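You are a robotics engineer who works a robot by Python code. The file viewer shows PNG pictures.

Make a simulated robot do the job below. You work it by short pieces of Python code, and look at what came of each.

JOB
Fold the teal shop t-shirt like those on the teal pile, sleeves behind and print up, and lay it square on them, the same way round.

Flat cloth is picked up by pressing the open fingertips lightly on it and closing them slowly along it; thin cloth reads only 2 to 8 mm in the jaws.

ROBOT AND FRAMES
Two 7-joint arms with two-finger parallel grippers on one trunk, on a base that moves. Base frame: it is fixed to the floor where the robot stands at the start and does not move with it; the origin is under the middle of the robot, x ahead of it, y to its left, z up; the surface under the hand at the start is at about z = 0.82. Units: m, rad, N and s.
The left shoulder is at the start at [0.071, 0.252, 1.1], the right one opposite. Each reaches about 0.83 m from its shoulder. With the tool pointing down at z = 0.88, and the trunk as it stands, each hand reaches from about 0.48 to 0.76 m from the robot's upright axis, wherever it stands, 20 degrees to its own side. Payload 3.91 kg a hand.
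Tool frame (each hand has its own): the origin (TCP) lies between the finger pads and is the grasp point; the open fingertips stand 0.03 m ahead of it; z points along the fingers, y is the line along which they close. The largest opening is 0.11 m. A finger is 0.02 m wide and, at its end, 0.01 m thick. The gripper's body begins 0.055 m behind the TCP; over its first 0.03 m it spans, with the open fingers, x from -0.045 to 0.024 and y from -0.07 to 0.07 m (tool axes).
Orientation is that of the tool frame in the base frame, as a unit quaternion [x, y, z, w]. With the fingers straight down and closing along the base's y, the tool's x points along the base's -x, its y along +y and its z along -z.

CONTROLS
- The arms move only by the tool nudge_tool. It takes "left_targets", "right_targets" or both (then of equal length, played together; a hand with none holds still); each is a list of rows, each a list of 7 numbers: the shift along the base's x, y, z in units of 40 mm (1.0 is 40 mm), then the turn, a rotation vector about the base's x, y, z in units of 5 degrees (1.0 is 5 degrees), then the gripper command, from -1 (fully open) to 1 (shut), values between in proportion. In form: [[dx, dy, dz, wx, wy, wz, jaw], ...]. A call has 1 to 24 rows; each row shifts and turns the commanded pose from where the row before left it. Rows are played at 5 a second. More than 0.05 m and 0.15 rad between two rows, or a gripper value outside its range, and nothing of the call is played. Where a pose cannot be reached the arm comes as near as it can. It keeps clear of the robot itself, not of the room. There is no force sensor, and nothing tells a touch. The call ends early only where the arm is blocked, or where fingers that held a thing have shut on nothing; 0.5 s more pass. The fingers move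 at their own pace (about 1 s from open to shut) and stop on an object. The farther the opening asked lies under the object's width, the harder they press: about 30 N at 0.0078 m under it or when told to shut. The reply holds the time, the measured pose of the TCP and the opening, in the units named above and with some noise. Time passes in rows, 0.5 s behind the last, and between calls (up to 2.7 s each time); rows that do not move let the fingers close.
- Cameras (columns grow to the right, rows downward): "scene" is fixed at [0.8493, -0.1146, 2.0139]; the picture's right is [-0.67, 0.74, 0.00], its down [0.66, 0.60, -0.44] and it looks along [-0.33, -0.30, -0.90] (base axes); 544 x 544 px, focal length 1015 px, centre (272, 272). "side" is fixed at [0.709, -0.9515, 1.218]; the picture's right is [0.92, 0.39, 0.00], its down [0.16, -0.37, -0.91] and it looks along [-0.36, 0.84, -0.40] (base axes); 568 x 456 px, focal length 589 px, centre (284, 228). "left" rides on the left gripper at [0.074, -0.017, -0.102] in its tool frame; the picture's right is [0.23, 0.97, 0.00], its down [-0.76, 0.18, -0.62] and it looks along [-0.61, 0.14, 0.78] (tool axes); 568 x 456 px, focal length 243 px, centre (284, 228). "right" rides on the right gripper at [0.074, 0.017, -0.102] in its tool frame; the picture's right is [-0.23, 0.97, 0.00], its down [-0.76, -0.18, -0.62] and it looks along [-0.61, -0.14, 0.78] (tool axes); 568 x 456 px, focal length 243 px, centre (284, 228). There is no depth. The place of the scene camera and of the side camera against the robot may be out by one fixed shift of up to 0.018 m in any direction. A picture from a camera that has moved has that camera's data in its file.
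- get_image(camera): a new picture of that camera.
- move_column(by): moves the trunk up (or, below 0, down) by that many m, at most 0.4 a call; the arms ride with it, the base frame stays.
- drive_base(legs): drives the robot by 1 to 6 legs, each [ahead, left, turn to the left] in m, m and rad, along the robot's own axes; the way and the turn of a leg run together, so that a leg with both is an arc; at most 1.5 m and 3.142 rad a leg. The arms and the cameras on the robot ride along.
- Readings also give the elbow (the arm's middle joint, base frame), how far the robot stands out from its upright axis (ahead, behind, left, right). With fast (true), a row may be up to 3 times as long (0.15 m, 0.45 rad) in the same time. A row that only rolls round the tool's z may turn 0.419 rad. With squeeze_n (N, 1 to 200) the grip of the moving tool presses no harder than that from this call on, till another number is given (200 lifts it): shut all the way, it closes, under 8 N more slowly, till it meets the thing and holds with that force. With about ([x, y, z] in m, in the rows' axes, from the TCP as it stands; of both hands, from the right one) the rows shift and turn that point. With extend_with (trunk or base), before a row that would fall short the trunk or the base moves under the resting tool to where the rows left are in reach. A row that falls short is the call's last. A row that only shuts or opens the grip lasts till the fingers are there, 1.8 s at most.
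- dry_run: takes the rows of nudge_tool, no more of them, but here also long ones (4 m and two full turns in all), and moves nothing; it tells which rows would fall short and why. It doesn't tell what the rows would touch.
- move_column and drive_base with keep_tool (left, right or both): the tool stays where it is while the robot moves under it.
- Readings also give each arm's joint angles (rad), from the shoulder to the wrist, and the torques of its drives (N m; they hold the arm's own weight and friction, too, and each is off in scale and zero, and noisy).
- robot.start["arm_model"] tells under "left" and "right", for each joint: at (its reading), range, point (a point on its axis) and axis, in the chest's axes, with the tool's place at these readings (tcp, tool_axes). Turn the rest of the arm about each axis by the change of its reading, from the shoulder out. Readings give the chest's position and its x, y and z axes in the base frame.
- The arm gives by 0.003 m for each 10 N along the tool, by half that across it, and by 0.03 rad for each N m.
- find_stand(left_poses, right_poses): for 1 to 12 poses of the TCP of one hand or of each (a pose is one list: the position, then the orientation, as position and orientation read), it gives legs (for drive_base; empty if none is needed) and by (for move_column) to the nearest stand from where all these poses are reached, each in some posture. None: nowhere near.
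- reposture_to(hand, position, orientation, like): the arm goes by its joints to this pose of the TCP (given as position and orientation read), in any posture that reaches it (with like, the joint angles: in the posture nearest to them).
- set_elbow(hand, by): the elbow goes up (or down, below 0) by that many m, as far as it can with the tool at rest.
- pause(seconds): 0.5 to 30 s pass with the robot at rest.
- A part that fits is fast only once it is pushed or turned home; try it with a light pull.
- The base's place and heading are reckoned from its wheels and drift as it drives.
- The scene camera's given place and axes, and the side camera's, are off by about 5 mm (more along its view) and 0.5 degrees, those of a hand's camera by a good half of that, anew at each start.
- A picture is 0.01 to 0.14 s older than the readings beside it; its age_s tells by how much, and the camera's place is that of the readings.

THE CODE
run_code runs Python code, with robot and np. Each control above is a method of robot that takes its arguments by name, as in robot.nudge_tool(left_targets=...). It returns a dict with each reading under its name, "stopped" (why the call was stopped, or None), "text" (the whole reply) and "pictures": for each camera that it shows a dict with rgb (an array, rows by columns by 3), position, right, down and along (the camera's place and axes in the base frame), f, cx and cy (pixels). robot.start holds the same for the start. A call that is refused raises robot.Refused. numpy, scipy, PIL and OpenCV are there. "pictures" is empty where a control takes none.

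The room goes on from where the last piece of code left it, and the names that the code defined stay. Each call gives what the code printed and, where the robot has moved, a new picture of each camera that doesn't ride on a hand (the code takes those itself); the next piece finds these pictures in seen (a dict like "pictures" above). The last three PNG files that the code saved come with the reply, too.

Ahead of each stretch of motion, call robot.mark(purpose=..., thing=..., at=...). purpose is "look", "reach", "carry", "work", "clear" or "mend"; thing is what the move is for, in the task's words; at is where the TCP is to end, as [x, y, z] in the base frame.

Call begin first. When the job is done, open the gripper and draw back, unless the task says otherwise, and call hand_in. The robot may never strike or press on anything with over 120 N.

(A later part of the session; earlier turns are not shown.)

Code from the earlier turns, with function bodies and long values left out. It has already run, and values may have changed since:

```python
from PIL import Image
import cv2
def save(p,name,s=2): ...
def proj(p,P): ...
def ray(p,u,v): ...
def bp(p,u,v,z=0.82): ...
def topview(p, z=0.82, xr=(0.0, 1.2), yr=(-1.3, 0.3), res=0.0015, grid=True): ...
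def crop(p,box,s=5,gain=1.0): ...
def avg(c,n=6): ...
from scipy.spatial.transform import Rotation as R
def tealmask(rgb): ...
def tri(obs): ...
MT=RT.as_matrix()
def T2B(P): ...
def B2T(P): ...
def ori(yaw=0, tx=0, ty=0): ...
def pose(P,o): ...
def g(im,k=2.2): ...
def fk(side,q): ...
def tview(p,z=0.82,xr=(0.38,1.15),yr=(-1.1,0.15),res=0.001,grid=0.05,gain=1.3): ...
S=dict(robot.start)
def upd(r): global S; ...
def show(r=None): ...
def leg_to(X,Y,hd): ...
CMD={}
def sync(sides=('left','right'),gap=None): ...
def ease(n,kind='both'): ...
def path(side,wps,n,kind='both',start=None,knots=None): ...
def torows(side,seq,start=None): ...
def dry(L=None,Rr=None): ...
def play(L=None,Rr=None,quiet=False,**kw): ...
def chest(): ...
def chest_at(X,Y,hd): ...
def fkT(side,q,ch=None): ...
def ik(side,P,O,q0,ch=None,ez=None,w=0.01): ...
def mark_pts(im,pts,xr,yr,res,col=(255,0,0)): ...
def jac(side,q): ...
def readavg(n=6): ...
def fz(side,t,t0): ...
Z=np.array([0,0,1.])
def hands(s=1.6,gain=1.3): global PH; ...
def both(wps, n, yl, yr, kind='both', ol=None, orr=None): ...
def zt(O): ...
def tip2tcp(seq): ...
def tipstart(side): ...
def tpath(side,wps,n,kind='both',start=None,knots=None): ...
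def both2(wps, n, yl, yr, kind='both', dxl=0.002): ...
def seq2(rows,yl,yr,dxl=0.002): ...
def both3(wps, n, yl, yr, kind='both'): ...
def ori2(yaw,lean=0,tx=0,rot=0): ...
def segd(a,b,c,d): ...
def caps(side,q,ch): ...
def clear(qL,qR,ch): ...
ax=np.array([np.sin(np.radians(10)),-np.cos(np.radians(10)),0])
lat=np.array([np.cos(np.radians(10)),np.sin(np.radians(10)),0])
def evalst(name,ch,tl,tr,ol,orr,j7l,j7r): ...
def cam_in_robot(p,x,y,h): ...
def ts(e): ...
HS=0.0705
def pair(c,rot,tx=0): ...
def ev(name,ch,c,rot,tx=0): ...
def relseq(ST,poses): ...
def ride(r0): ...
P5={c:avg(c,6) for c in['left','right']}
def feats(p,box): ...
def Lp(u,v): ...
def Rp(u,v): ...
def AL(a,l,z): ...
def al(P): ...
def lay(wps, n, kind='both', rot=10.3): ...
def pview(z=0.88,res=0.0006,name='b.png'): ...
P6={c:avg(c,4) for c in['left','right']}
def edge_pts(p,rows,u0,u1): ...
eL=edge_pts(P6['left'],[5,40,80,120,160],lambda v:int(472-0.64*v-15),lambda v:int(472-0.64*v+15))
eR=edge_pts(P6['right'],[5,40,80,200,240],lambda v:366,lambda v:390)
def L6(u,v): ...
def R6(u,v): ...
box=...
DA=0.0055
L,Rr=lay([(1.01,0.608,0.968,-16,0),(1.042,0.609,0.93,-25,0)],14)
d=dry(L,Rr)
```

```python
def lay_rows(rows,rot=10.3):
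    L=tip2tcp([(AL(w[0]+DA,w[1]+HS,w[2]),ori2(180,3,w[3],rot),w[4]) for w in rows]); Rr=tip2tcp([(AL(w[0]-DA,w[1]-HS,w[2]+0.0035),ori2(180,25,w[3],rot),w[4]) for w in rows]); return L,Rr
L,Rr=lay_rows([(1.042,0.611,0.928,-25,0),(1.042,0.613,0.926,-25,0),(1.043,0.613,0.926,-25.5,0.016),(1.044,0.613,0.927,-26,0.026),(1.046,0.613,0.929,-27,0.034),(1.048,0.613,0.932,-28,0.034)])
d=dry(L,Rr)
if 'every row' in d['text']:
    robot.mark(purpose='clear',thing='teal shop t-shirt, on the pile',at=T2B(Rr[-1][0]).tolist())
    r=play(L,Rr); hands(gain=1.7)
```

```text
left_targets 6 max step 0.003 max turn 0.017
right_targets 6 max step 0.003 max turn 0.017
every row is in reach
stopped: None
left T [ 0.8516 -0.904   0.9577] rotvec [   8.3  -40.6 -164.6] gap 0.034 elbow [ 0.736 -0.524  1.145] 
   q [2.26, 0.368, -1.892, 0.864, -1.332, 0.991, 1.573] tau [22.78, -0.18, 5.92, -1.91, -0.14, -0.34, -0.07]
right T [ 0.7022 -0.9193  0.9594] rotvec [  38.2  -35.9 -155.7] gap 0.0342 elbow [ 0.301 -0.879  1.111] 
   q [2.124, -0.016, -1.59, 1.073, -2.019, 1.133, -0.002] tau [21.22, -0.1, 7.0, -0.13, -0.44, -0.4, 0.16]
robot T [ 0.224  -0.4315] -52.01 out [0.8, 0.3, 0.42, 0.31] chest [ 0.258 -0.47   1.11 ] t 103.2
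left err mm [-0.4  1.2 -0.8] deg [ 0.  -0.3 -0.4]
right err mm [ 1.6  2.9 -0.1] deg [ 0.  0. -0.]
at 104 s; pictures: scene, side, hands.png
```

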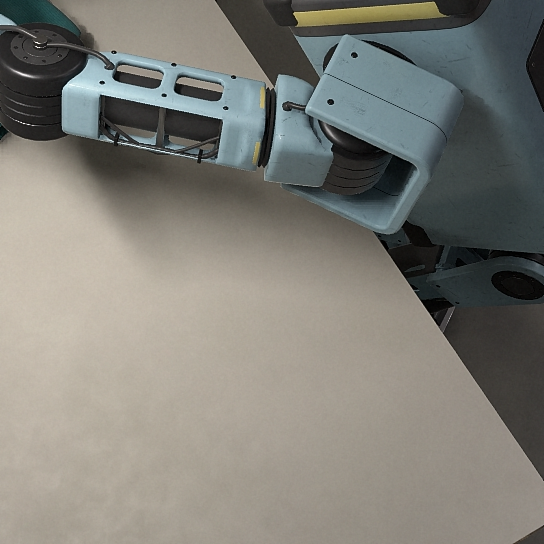

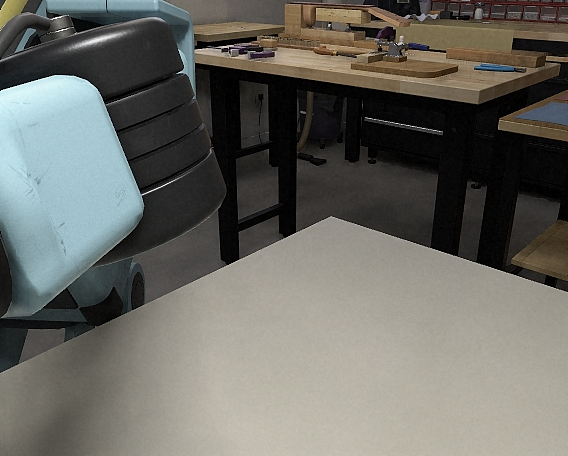

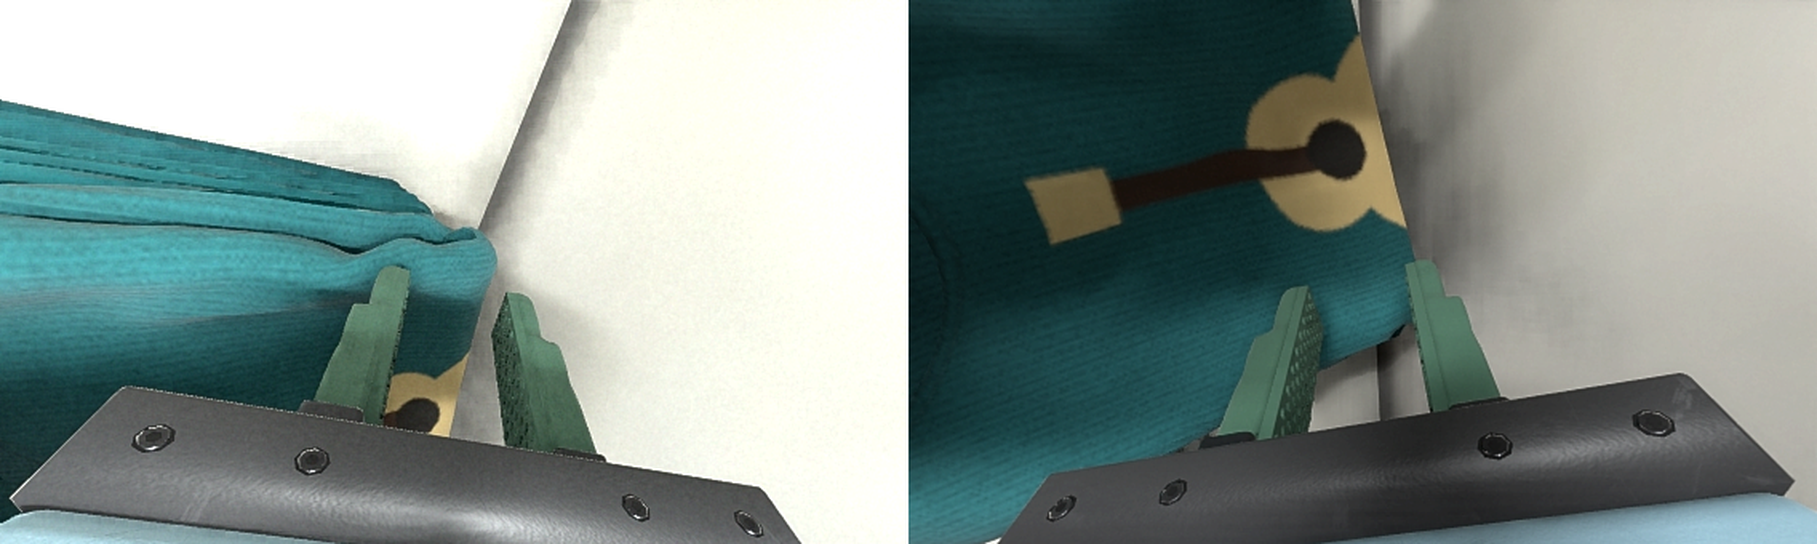

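```python
L,Rr=lay([(1.02,0.612,0.975,-23,0.045),(0.95,0.61,1.04,-8,0.08),(0.88,0.608,1.075,0,0.11)],16)
d=dry(L,Rr)
if 'every row' in d['text']:
    robot.mark(purpose='clear',thing='teal shop t-shirt, on the pile',at=T2B(Rr[-1][0]).tolist())
    r=play(L,Rr); hands(gain=1.5); pview(0.9)
    sc=avg('scene',2); crop(sc,(0,0,200,200),4,1.8).save('a.png')
```

```text
left_targets 16 max step 0.019 max turn 0.053
right_targets 16 max step 0.019 max turn 0.053
every row is in reach
stopped: None
left T [ 0.8194 -0.7528  1.1038] rotvec [   4.5    0.2 -170.1] gap 0.108 elbow [ 0.743 -0.457  1.239] 
   q [2.599, 0.515, -1.909, 1.093, -1.203, 1.71, 1.604] tau [19.25, -1.77, 6.59, -2.47, -0.06, 0.07, 0.04]
right T [ 0.6695 -0.7684  1.1053] rotvec [  36.9    2.8 -166. ] gap 0.11 elbow [ 0.309 -0.859  1.175] 
   q [2.293, -0.079, -1.276, 1.161, -1.576, 1.473, 0.183] tau [19.22, 1.25, 7.16, -0.6, -0.02, -0.45, 0.04]
robot T [ 0.2239 -0.4315] -52.01 out [0.69, 0.3, 0.47, 0.31] chest [ 0.258 -0.471  1.11 ] t 107.5
left err mm [-1.1  1.7 -1.2] deg [-0.1  0.  -0.5]
right err mm [ 0.8  1.8 -0.4] deg [-0.3 -0.  -0.2]
at 107 s; pictures: scene, side, hands.png, b.png, a.png
```

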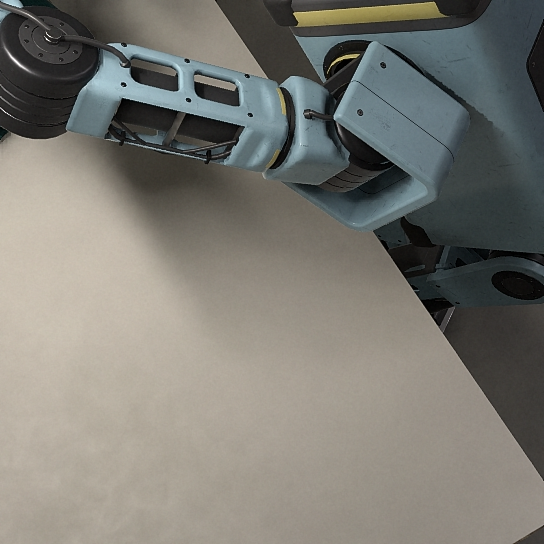

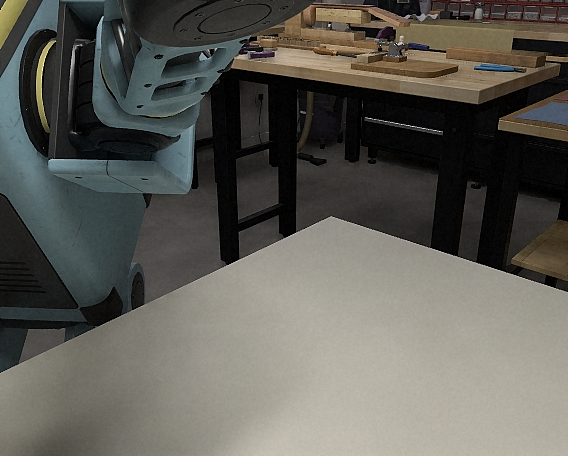

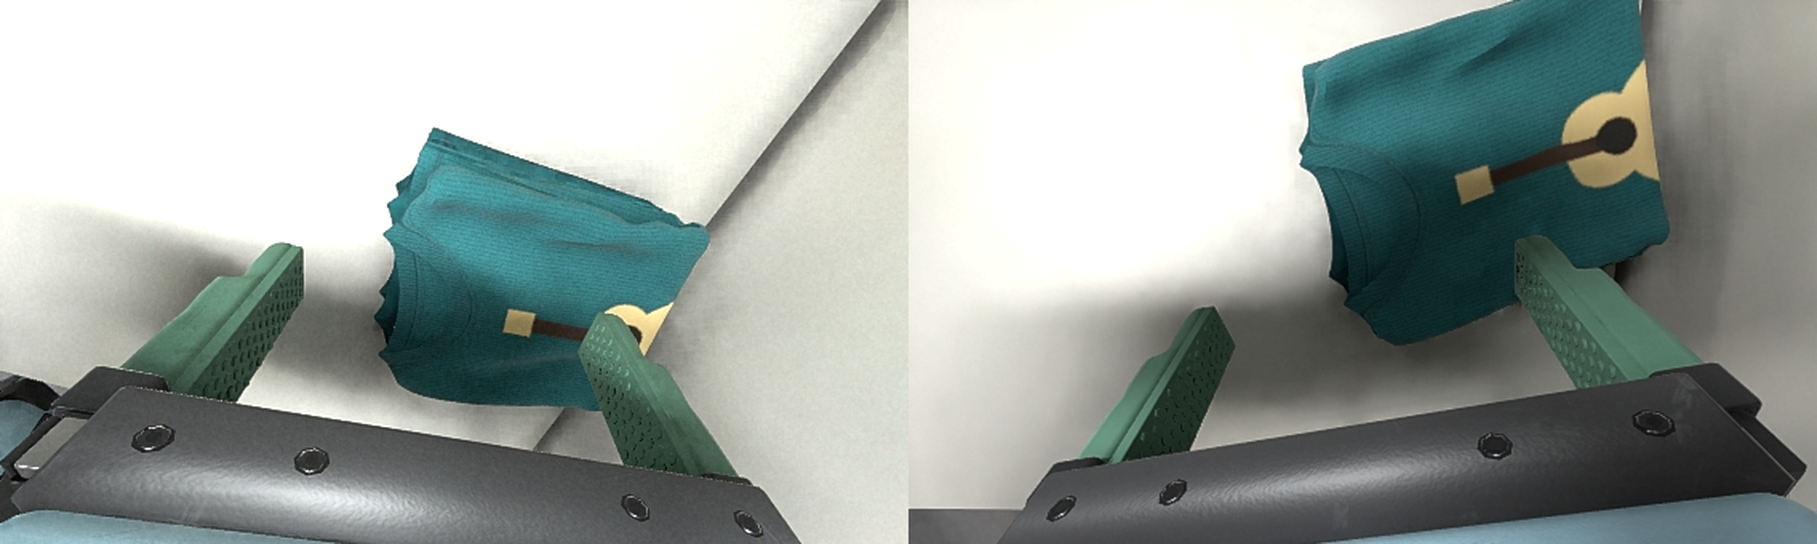

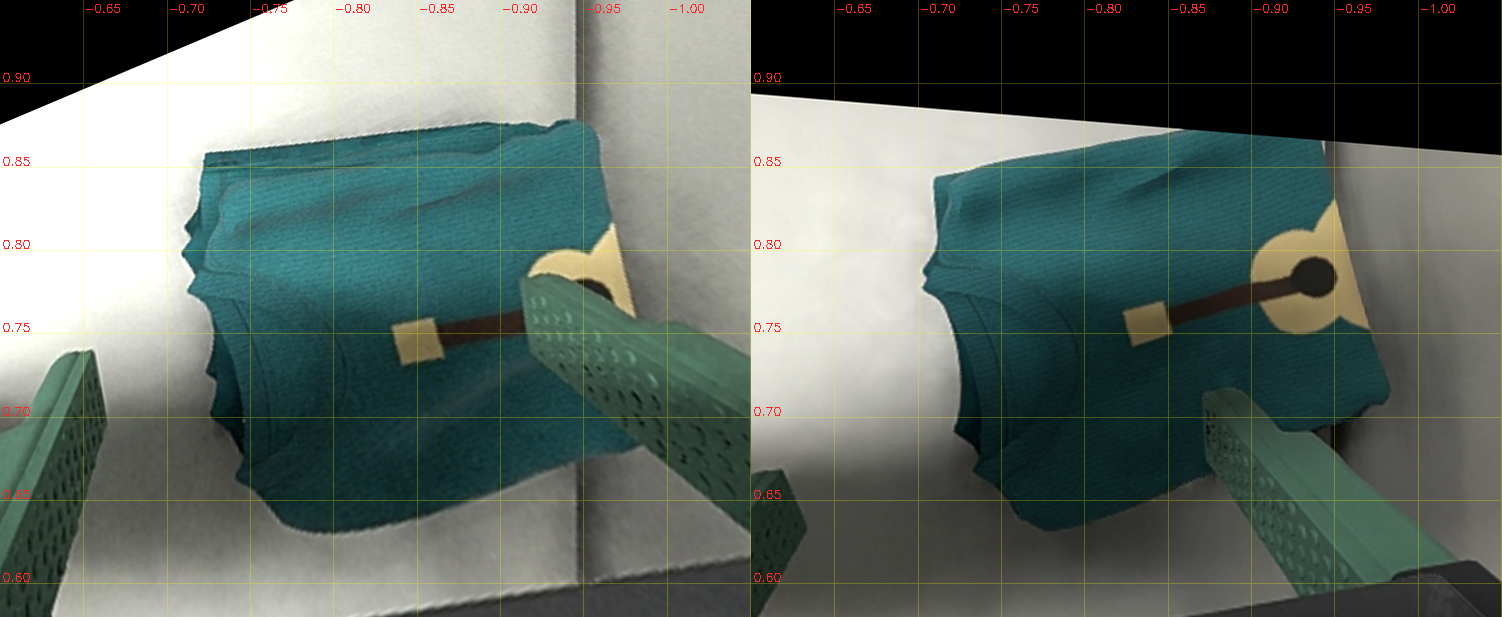

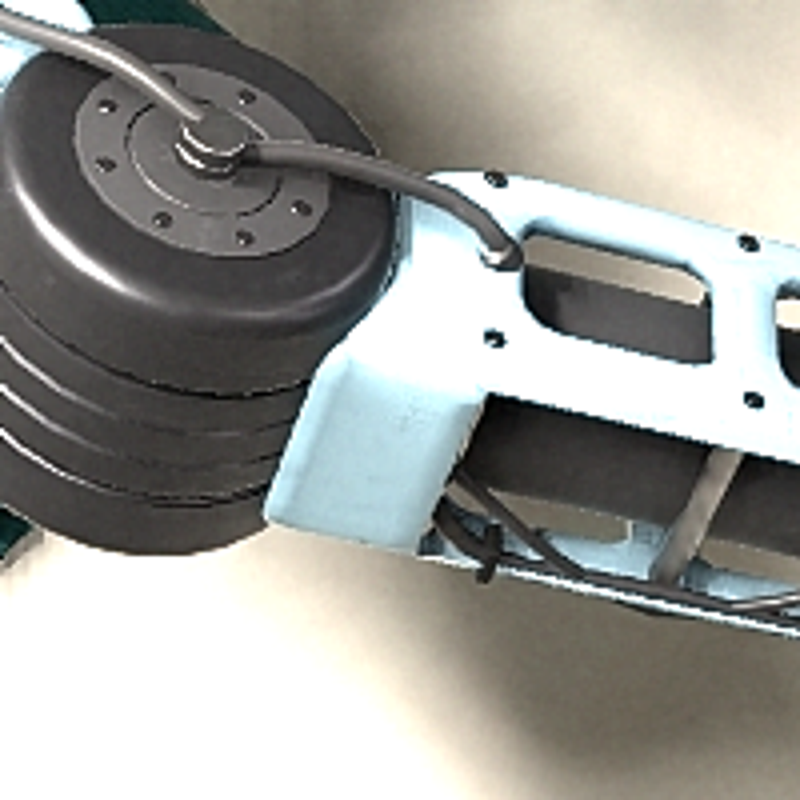

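```python
P7={c:avg(c,6) for c in['left','right']}
crop(P7['left'],(210,60,480,280),5,1.7).save('a.png'); crop(P7['right'],(220,0,500,240),5,2.2).save('b.png')
def shifted(p,d): q=dict(p); q['position']=p['position']+T2B(d); return q
dL=np.array([0.004,0.0063,0]); 
A7,B7=shifted(P7['left'],dL),shifted(P7['right'],-dL); A5,B5=shifted(P5['left'],dL),shifted(P5['right'],-dL)
k=1/1.6
def l7(u,v): return (A7,u*k-.5,v*k-.5)
def r7(u,v): return (B7,(u-908.8)*k-.5,v*k-.5)
def l5(u,v): return (A5,)+Lp(u,v)[1:]
def r5(u,v): return (B5,)+Rp(u,v)[1:]
for n,o in [('my head',[l7(519,323),r7(1475,185)]),('my far collar',[l7(383,232),r7(1300,164)]),('my near collar',[l7(378,353),r7(1343,303)]),('my far shoulder',[l7(432,180),r7(1319,80)]),('my waist far',[l7(644,313),r7(1622,92)]),
            ('pile head',[(A5,390.24,195.5),(B5,426.9,87.44)]),('pile hole',[l5(835,561),r5(1036,257)]),('pile far collar',[l5(348,286),r5(252,292)]),('pile far shoulder',[l5(484,176),r5(318,92)]),('pile near fold',[l5(742,730),r5(1085,560)])]:
    x=tri(o); print(n,al(B2T(x[0])).round(4),x[1])
```

```text
my head [0.9606 0.5934 0.9035] [array([0.5, 0.1]), array([-0.5,  0.3])]
my far collar [0.8295 0.6426 0.8874] [array([0.5, 0. ]), array([-0.5,  0.2])]
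my near collar [0.8397 0.526  0.8924] [array([ 1., -0.]), array([-1. ,  0.4])]
my far shoulder [0.8605 0.6918 0.8989] [array([-0.1,  0. ]), array([ 0.1, -0. ])]
my waist far [1.0639 0.6292 0.9087] [array([0.8, 0.2]), array([-1.1,  0.6])]
pile head [0.9493 0.605  0.8792] [array([-0.2, -0.1]), array([ 0.4, -0.2])]
pile hole [1.046  0.6055 0.887 ] [array([-0.4, -0.1]), array([ 0.7, -0.4])]
pile far collar [0.8298 0.6569 0.8613] [array([-0.7, -0. ]), array([ 0.8, -0.5])]
pile far shoulder [0.8575 0.7023 0.8739] [array([-1.3, -0. ]), array([ 1.3, -1. ])]
pile near fold [1.0604 0.5178 0.8865] [array([-0.1, -0. ]), array([ 0.2, -0.1])]
at 107 s; pictures: a.png, b.png
```

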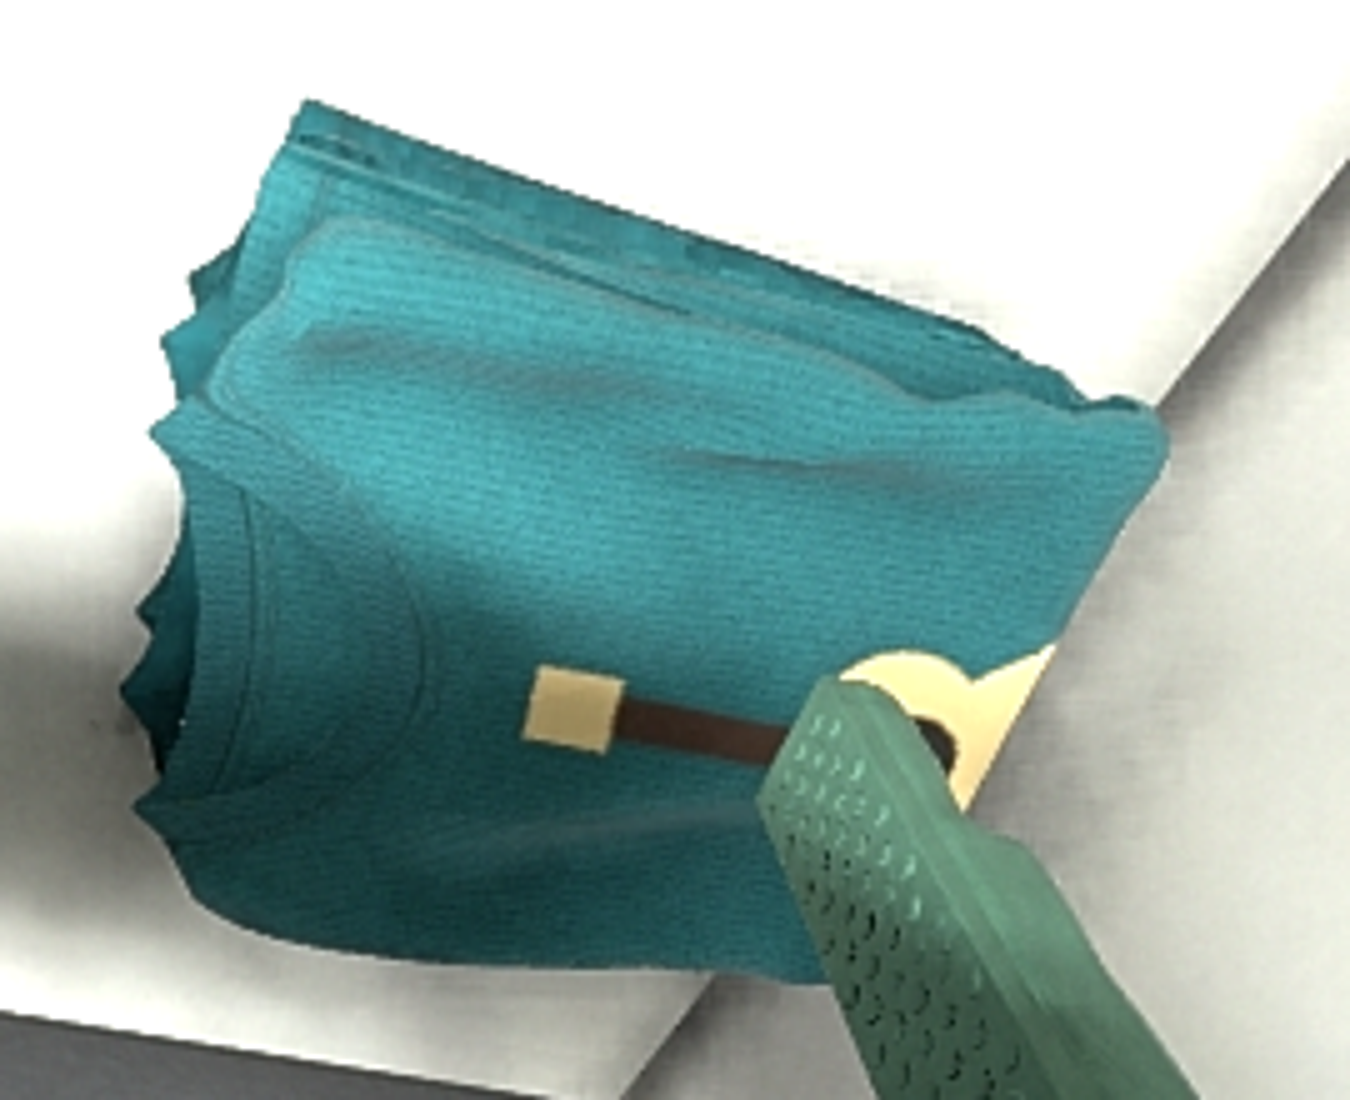

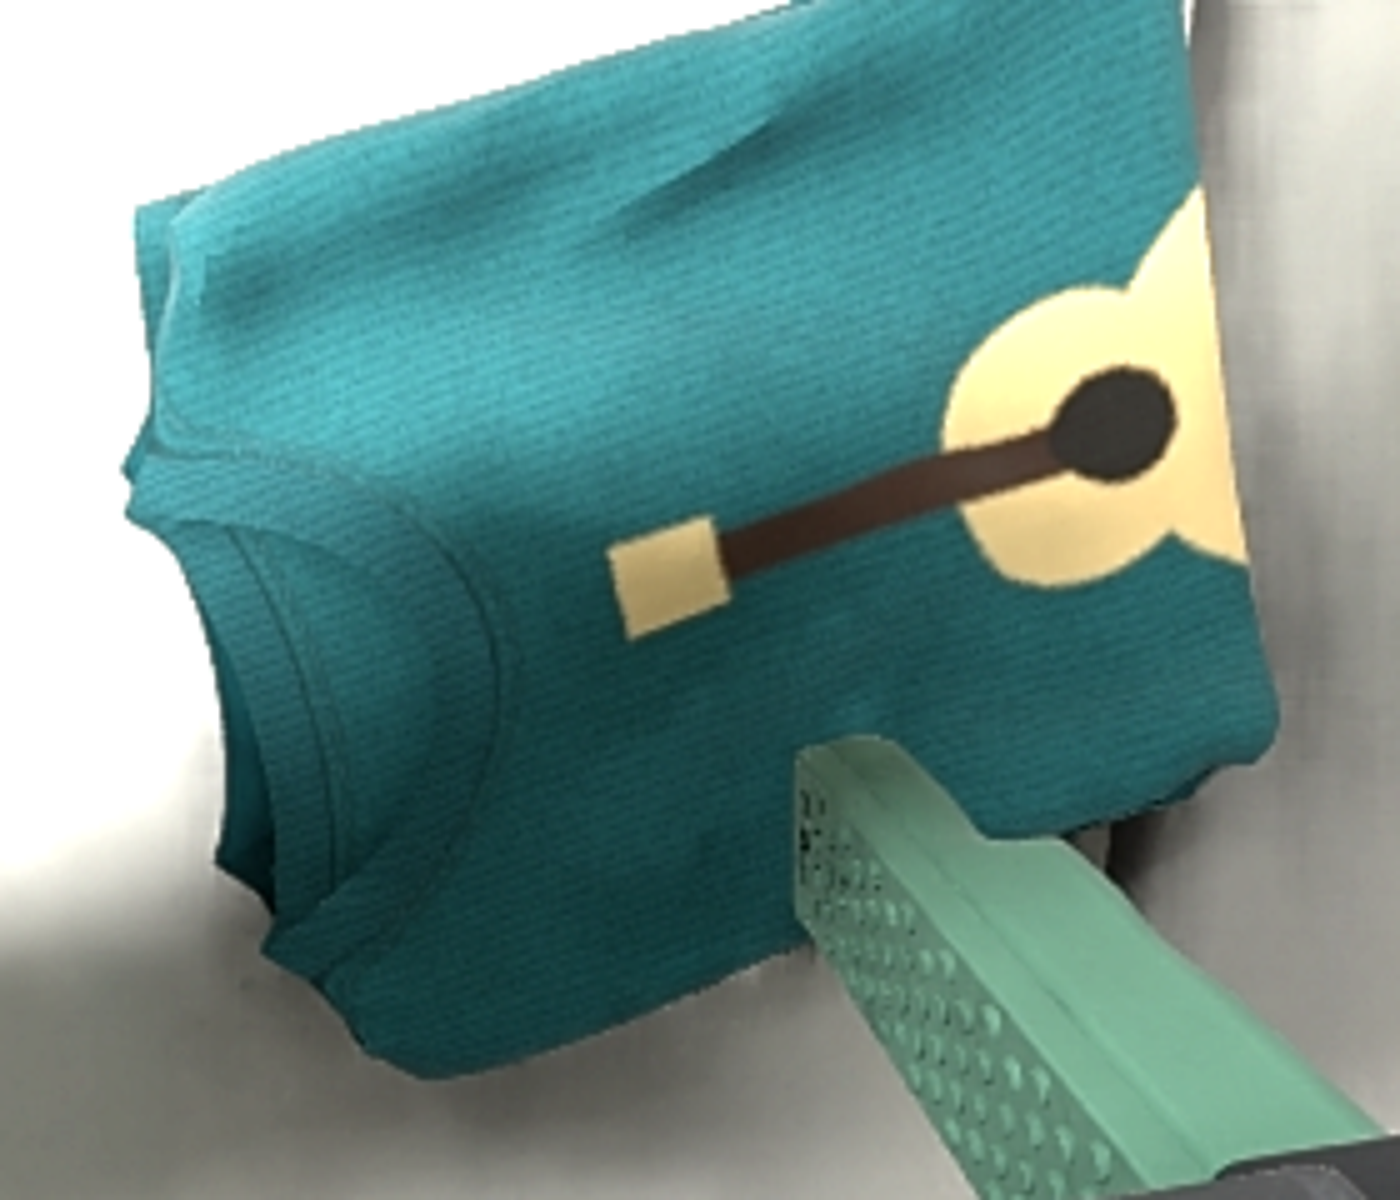

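```python
def La(u,v,z): return al(B2T(bp(A7,210+u/5-.5,60+v/5-.5,z)))[:2]
def Ra(u,v,z): return al(B2T(bp(B7,220+u/5-.5,v/5-.5,z)))[:2]
mine=[La(150,432,.888),La(255,200,.882),La(292,146,.882),La(600,265,.89),La(900,335,.89),La(1160,415,.905),La(1060,640,.908),Ra(1245,565,.908),Ra(1278,720,.905),Ra(1255,763,.903),Ra(1100,825,.897),Ra(800,945,.895),Ra(600,1035,.893),Ra(430,1080,.893),Ra(365,1050,.893),Ra(262,950,.892)]
def Lb(u,v,z): return al(B2T(bp(*l5(u,v),z)))[:2]
def Rb(u,v,z): return al(B2T(bp(*r5(u,v),z)))[:2]
pile=[Lb(348,286,.863),Lb(466,140,.866),Lb(750,235,.874),Lb(1030,325,.88),Lb(1036,360,.882),Lb(885,566,.882),Rb(1110,440,.882),Rb(1080,565,.88),Rb(750,642,.875),Rb(420,724,.87),Rb(310,610,.863)]
for n,P in(('mine',mine),('pile',pile)):
    P=np.array(P); print(n,P.round(3).tolist())
    Q=(P*1000).astype(np.float32); m=cv2.moments(Q); print('  centroid',round(m['m10']/m['m00'],1),round(m['m01']/m['m00'],1),'area',round(m['m00']),'axis deg',round(np.degrees(0.5*np.arctan2(2*m['mu11'],m['mu20']-m['mu02'])),1),'rect',cv2.minAreaRect(Q))
im=np.full((640,760,3),255,np.uint8)
for P,c in((pile,(0,0,0)),(mine,(255,0,0))):
    cv2.polylines(im,[np.array([[(a_-0.78)*2000,(0.76-l_)*2000] for a_,l_ in P]).astype(np.int32)],True,c,2)
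Image.fromarray(im).save('a.png')
```

```text
mine [[0.83, 0.641], [0.848, 0.7], [0.854, 0.713], [0.932, 0.706], [1.011, 0.707], [1.077, 0.706], [1.084, 0.646], [1.087, 0.567], [1.095, 0.531], [1.091, 0.522], [1.058, 0.514], [0.984, 0.498], [0.929, 0.484], [0.881, 0.481], [0.865, 0.492], [0.842, 0.525]]
  centroid 958.6 601.7 area 51670 axis deg 5.1 rect ((960.5846557617188, 605.3613891601562), (253.14186096191406, 235.10800170898438), 5.562044143676758)
pile [[0.831, 0.657], [0.852, 0.71], [0.953, 0.706], [1.061, 0.702], [1.07, 0.692], [1.073, 0.606], [1.07, 0.551], [1.064, 0.516], [0.97, 0.512], [0.863, 0.506], [0.832, 0.552]]
  centroid 951.6 609.2 area 45403 axis deg -0.3 rect ((951.9169311523438, 609.598388671875), (241.40585327148438, 204.54811096191406), 0.8380178213119507)
at 107 s; pictures: a.png
```

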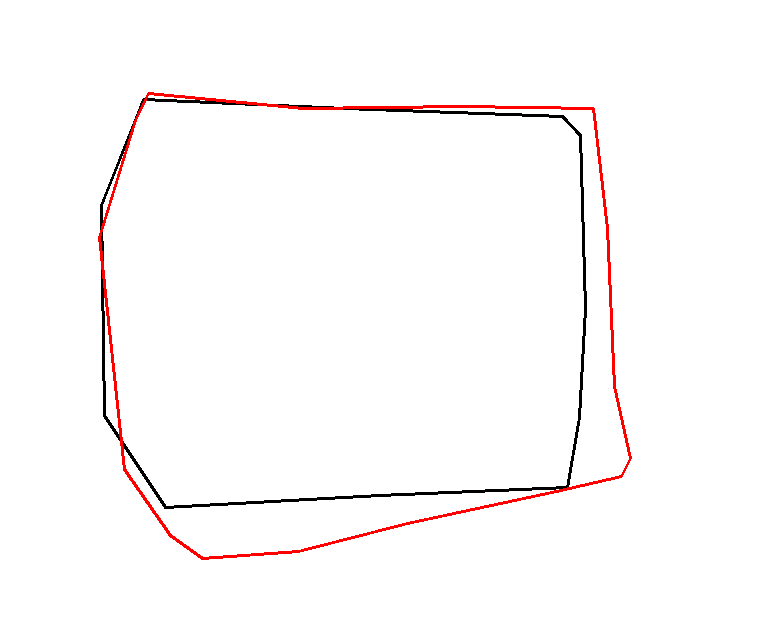

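```python
DA=0.005
E0={s:B2T(S[s+'_position'])-CMD[s][0] for s in CMD}
L,Rr=lay([(0.922,0.603,0.95,0,0.05),(0.93,0.602,0.894,0,0.05)],15,rot=12)
d=dry(L,Rr)
def dz(): return [float((B2T(S[s+'_position'])-CMD[s][0]-E0[s])[2].round(4)) for s in('left','right')]
if 'every row' in d['text']:
    robot.mark(purpose='mend',thing='teal shop t-shirt, square it on the pile',at=T2B(Rr[-1][0]).tolist())
    r=play(L,Rr); print(dz()); hands(gain=1.7)
```

```text
left_targets 15 max step 0.017 max turn 0.004
right_targets 15 max step 0.017 max turn 0.004
every row is in reach
stopped: None
left T [ 0.8221 -0.8024  0.9243] rotvec [   4.6    0.4 -168.5] gap 0.0496 elbow [ 0.746 -0.506  1.154] 
   q [2.297, 0.424, -1.972, 1.026, -1.297, 1.412, 1.656] tau [19.85, -0.32, 5.19, -2.18, -0.11, 0.12, 0.08]
right T [ 0.6726 -0.8192  0.925 ] rotvec [  36.9    3.9 -164.3] gap 0.05 elbow [ 0.29  -0.888  1.072] 
   q [1.991, 0.024, -1.433, 1.216, -1.738, 1.222, 0.063] tau [19.03, -0.77, 6.93, 0.77, -0.17, -0.35, 0.16]
robot T [ 0.2239 -0.4315] -52.01 out [0.72, 0.3, 0.44, 0.31] chest [ 0.258 -0.47   1.111] t 110.7
left err mm [-1.   1.9  0.3] deg [-0.  -0.1 -0.6]
right err mm [1.  2.1 0.3] deg [-0.  -0.3 -0.2]
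[0.0015, 0.0007]
at 111 s; pictures: scene, side, hands.png
```

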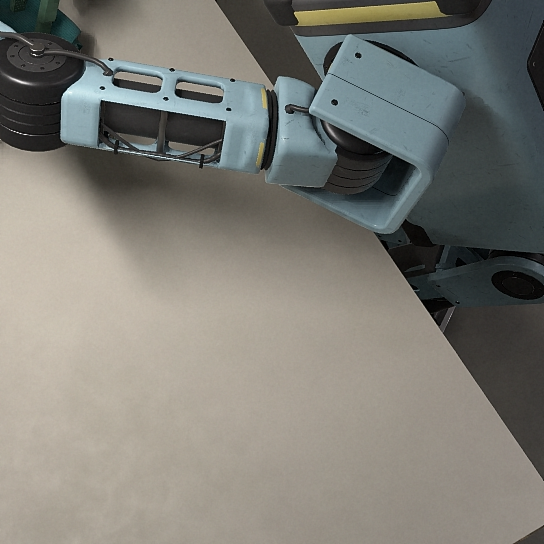

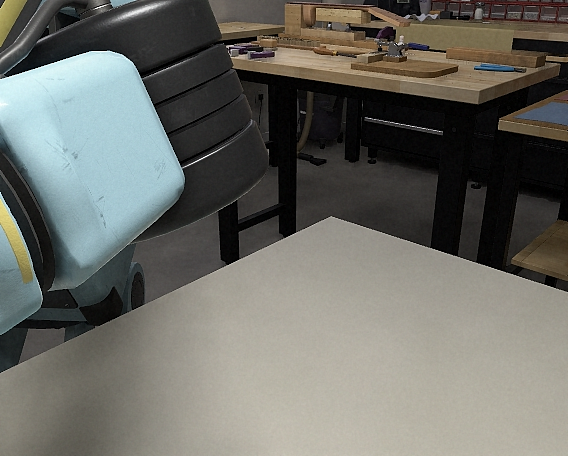

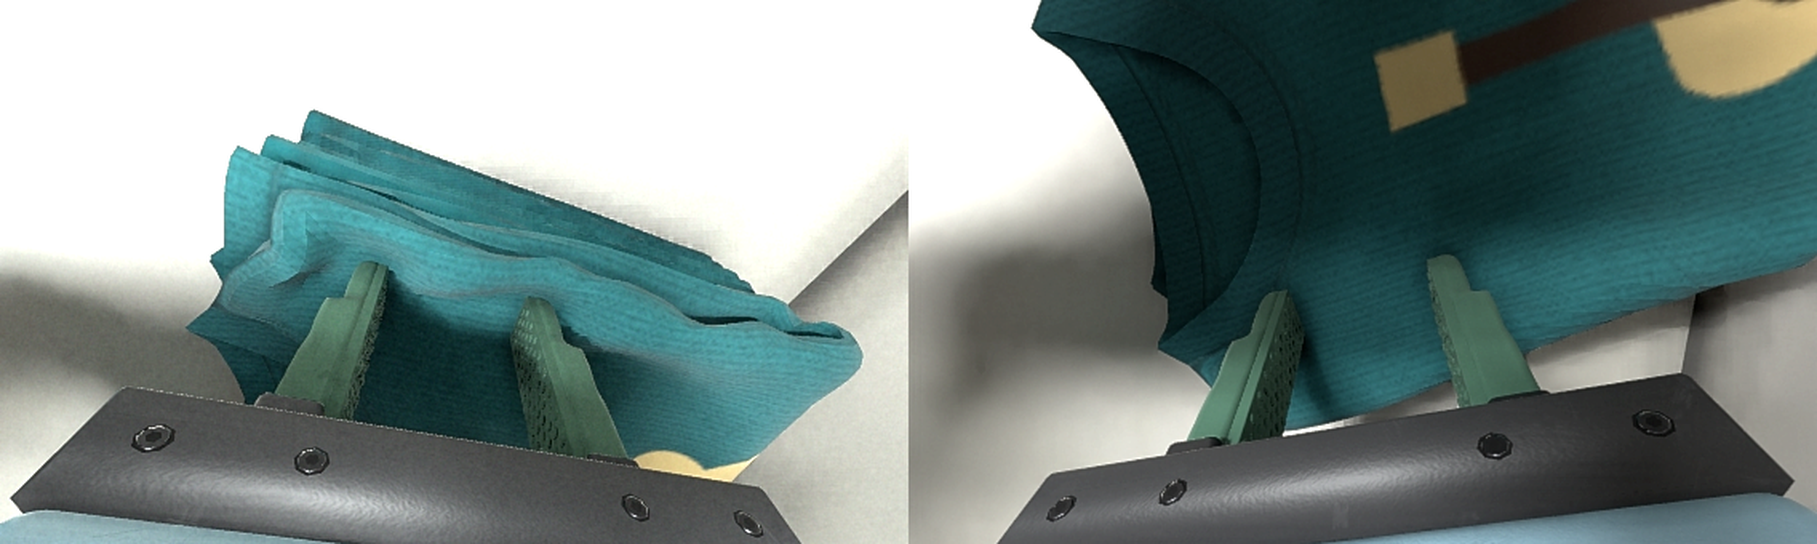

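```python
PB={c:avg(c,3) for c in['left','right']}
piv=AL(1.03,0.605,0); n=8; L=[];Rr=[]
t0={s:tipstart(s) for s in CMD}
for i,s_ in enumerate(ease(n)):
    Rz=R.from_euler('z',np.radians(-5*s_))
    for side,out,ex,dzz in(('left',L,0.0,0.0),('right',Rr,0.003,-0.0015)):
        p,o,g_=t0[side]; out.append((piv+Rz.apply(p-piv)+(ax*-0.006+lat*(0.002+ex))*s_+Z*dzz,Rz*o,g_))
L=tip2tcp(L);Rr=tip2tcp(Rr)
d=dry(L,Rr)
if 'every row' in d['text']:
    r=play(L,Rr); print(dz()); hands(gain=1.7)
    a=tview(PB['left'],z=0.86,xr=(0.75,0.92),yr=(-1.0,-0.68),res=0.0005); b=tview(PH['left'],z=0.86,xr=(0.75,0.92),yr=(-1.0,-0.68),res=0.0005)
    c=tview(PB['right'],z=0.895,xr=(0.6,0.8),yr=(-1.0,-0.68),res=0.0005,gain=2); e=tview(PH['right'],z=0.895,xr=(0.6,0.8),yr=(-1.0,-0.68),res=0.0005,gain=2)
    Image.fromarray(np.vstack([np.hstack([a,b]),np.hstack([c,e])])).save('b.png')
```

```text
left_targets 8 max step 0.002 max turn 0.015
right_targets 8 max step 0.003 max turn 0.015
every row is in reach
stopped: None
left T [ 0.832  -0.8009  0.9248] rotvec [   4.2    0.2 -173.1] gap 0.0498 elbow [ 0.747 -0.506  1.151] 
   q [2.288, 0.429, -1.962, 0.993, -1.299, 1.415, 1.539] tau [19.51, -0.69, 5.74, -3.01, -0.38, 0.06, -0.01]
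right T [ 0.6838 -0.8045  0.9238] rotvec [  37.5    2.  -169.1] gap 0.05 elbow [ 0.303 -0.876  1.075] 
   q [2.0, -0.028, -1.45, 1.194, -1.782, 1.223, 0.188] tau [18.87, -1.93, 6.7, 1.47, 0.22, -0.55, 0.09]
robot T [ 0.224  -0.4315] -52.01 out [0.72, 0.3, 0.44, 0.31] chest [ 0.257 -0.47   1.111] t 112.7
left err mm [-1.   1.8  0.8] deg [-0.   0.2 -0.2]
right err mm [0.2 1.4 0.6] deg [-0.2  0.1 -0.1]
[0.002, 0.001]
at 113 s; pictures: scene, side, hands.png, b.png
```

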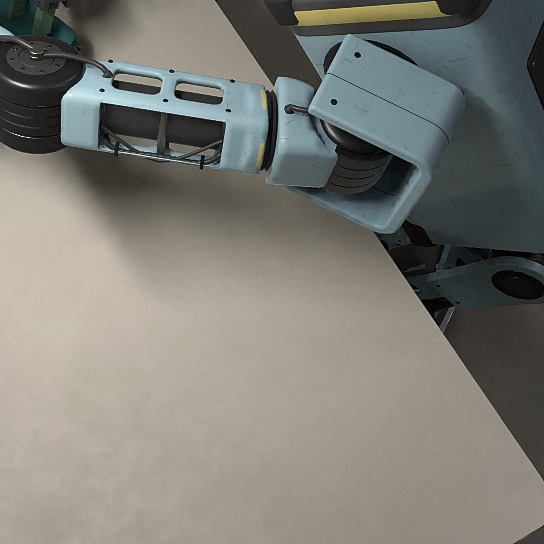

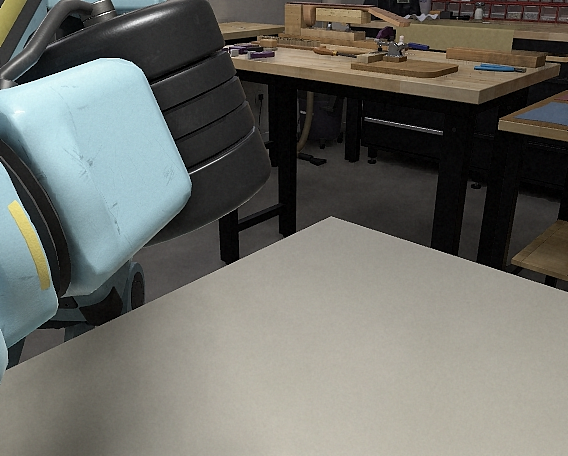

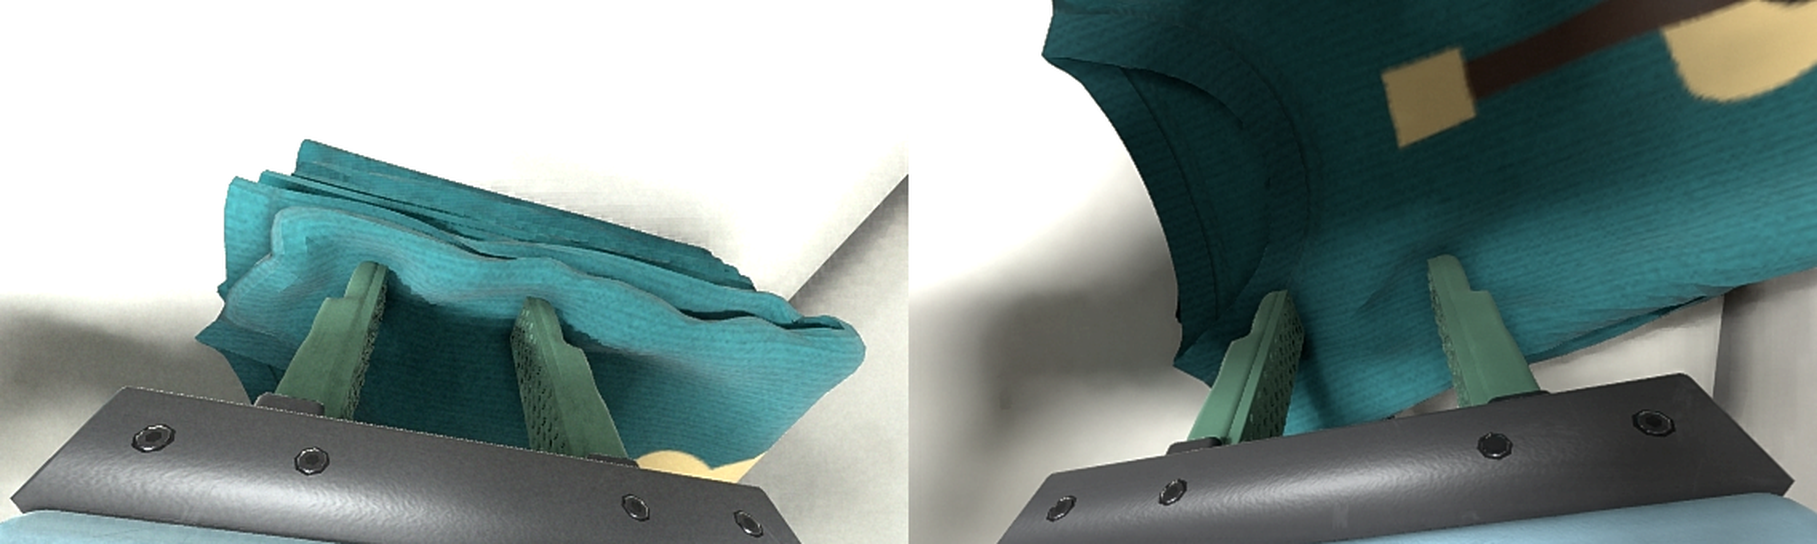

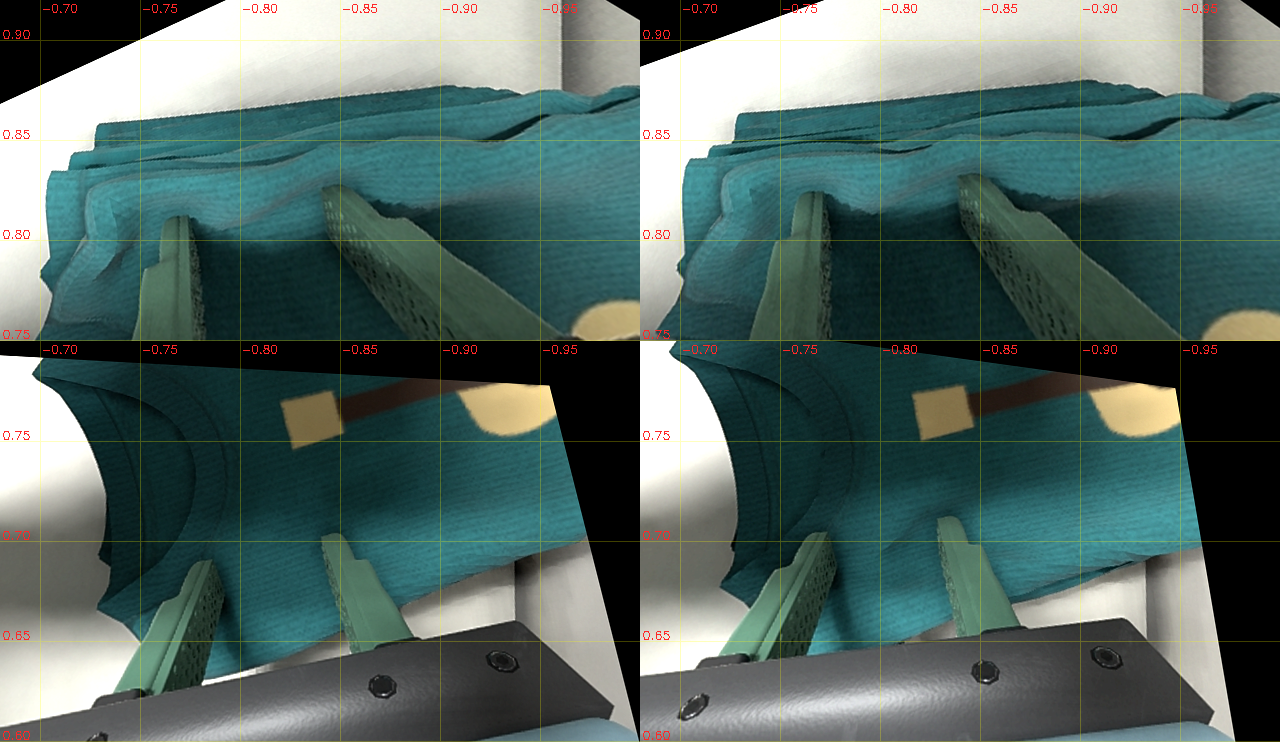

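```python
L,Rr=lay([(0.923,0.611,0.94,0,0.05),(0.86,0.608,1.075,0,0.11)],14)
d=dry(L,Rr)
if 'every row' in d['text']:
    robot.mark(purpose='clear',thing='teal shop t-shirt, on the pile',at=T2B(Rr[-1][0]).tolist())
    r=play(L,Rr)
    P8={c:avg(c,6) for c in['left','right']}
    crop(P8['left'],(210,60,480,280),5,1.7).save('a.png'); crop(P8['right'],(230,0,510,240),5,2.2).save('b.png')
```

```text
left_targets 14 max step 0.019 max turn 0.018
right_targets 14 max step 0.019 max turn 0.018
every row is in reach
stopped: None
left T [ 0.8162 -0.7329  1.1037] rotvec [   4.6    0.4 -170.1] gap 0.11 elbow [ 0.751 -0.436  1.242] 
   q [2.627, 0.581, -1.918, 1.201, -1.199, 1.703, 1.644] tau [17.85, -2.76, 6.27, -2.96, -0.14, 0.02, -0.06]
right T [ 0.6664 -0.748   1.1052] rotvec [  36.9    2.8 -166.1] gap 0.11 elbow [ 0.312 -0.856  1.175] 
   q [2.292, -0.089, -1.271, 1.211, -1.588, 1.48, 0.244] tau [18.33, 2.35, 7.27, -0.35, -0.16, -0.47, 0.11]
robot T [ 0.224  -0.4315] -52.01 out [0.67, 0.3, 0.49, 0.31] chest [ 0.258 -0.47   1.11 ] t 116.8
left err mm [-0.6  1.4 -1.3] deg [-0.  -0.1 -0.5]
right err mm [ 1.1  3.  -0.5] deg [-0.3  0.  -0.3]
at 117 s; pictures: scene, side, a.png, b.png
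```

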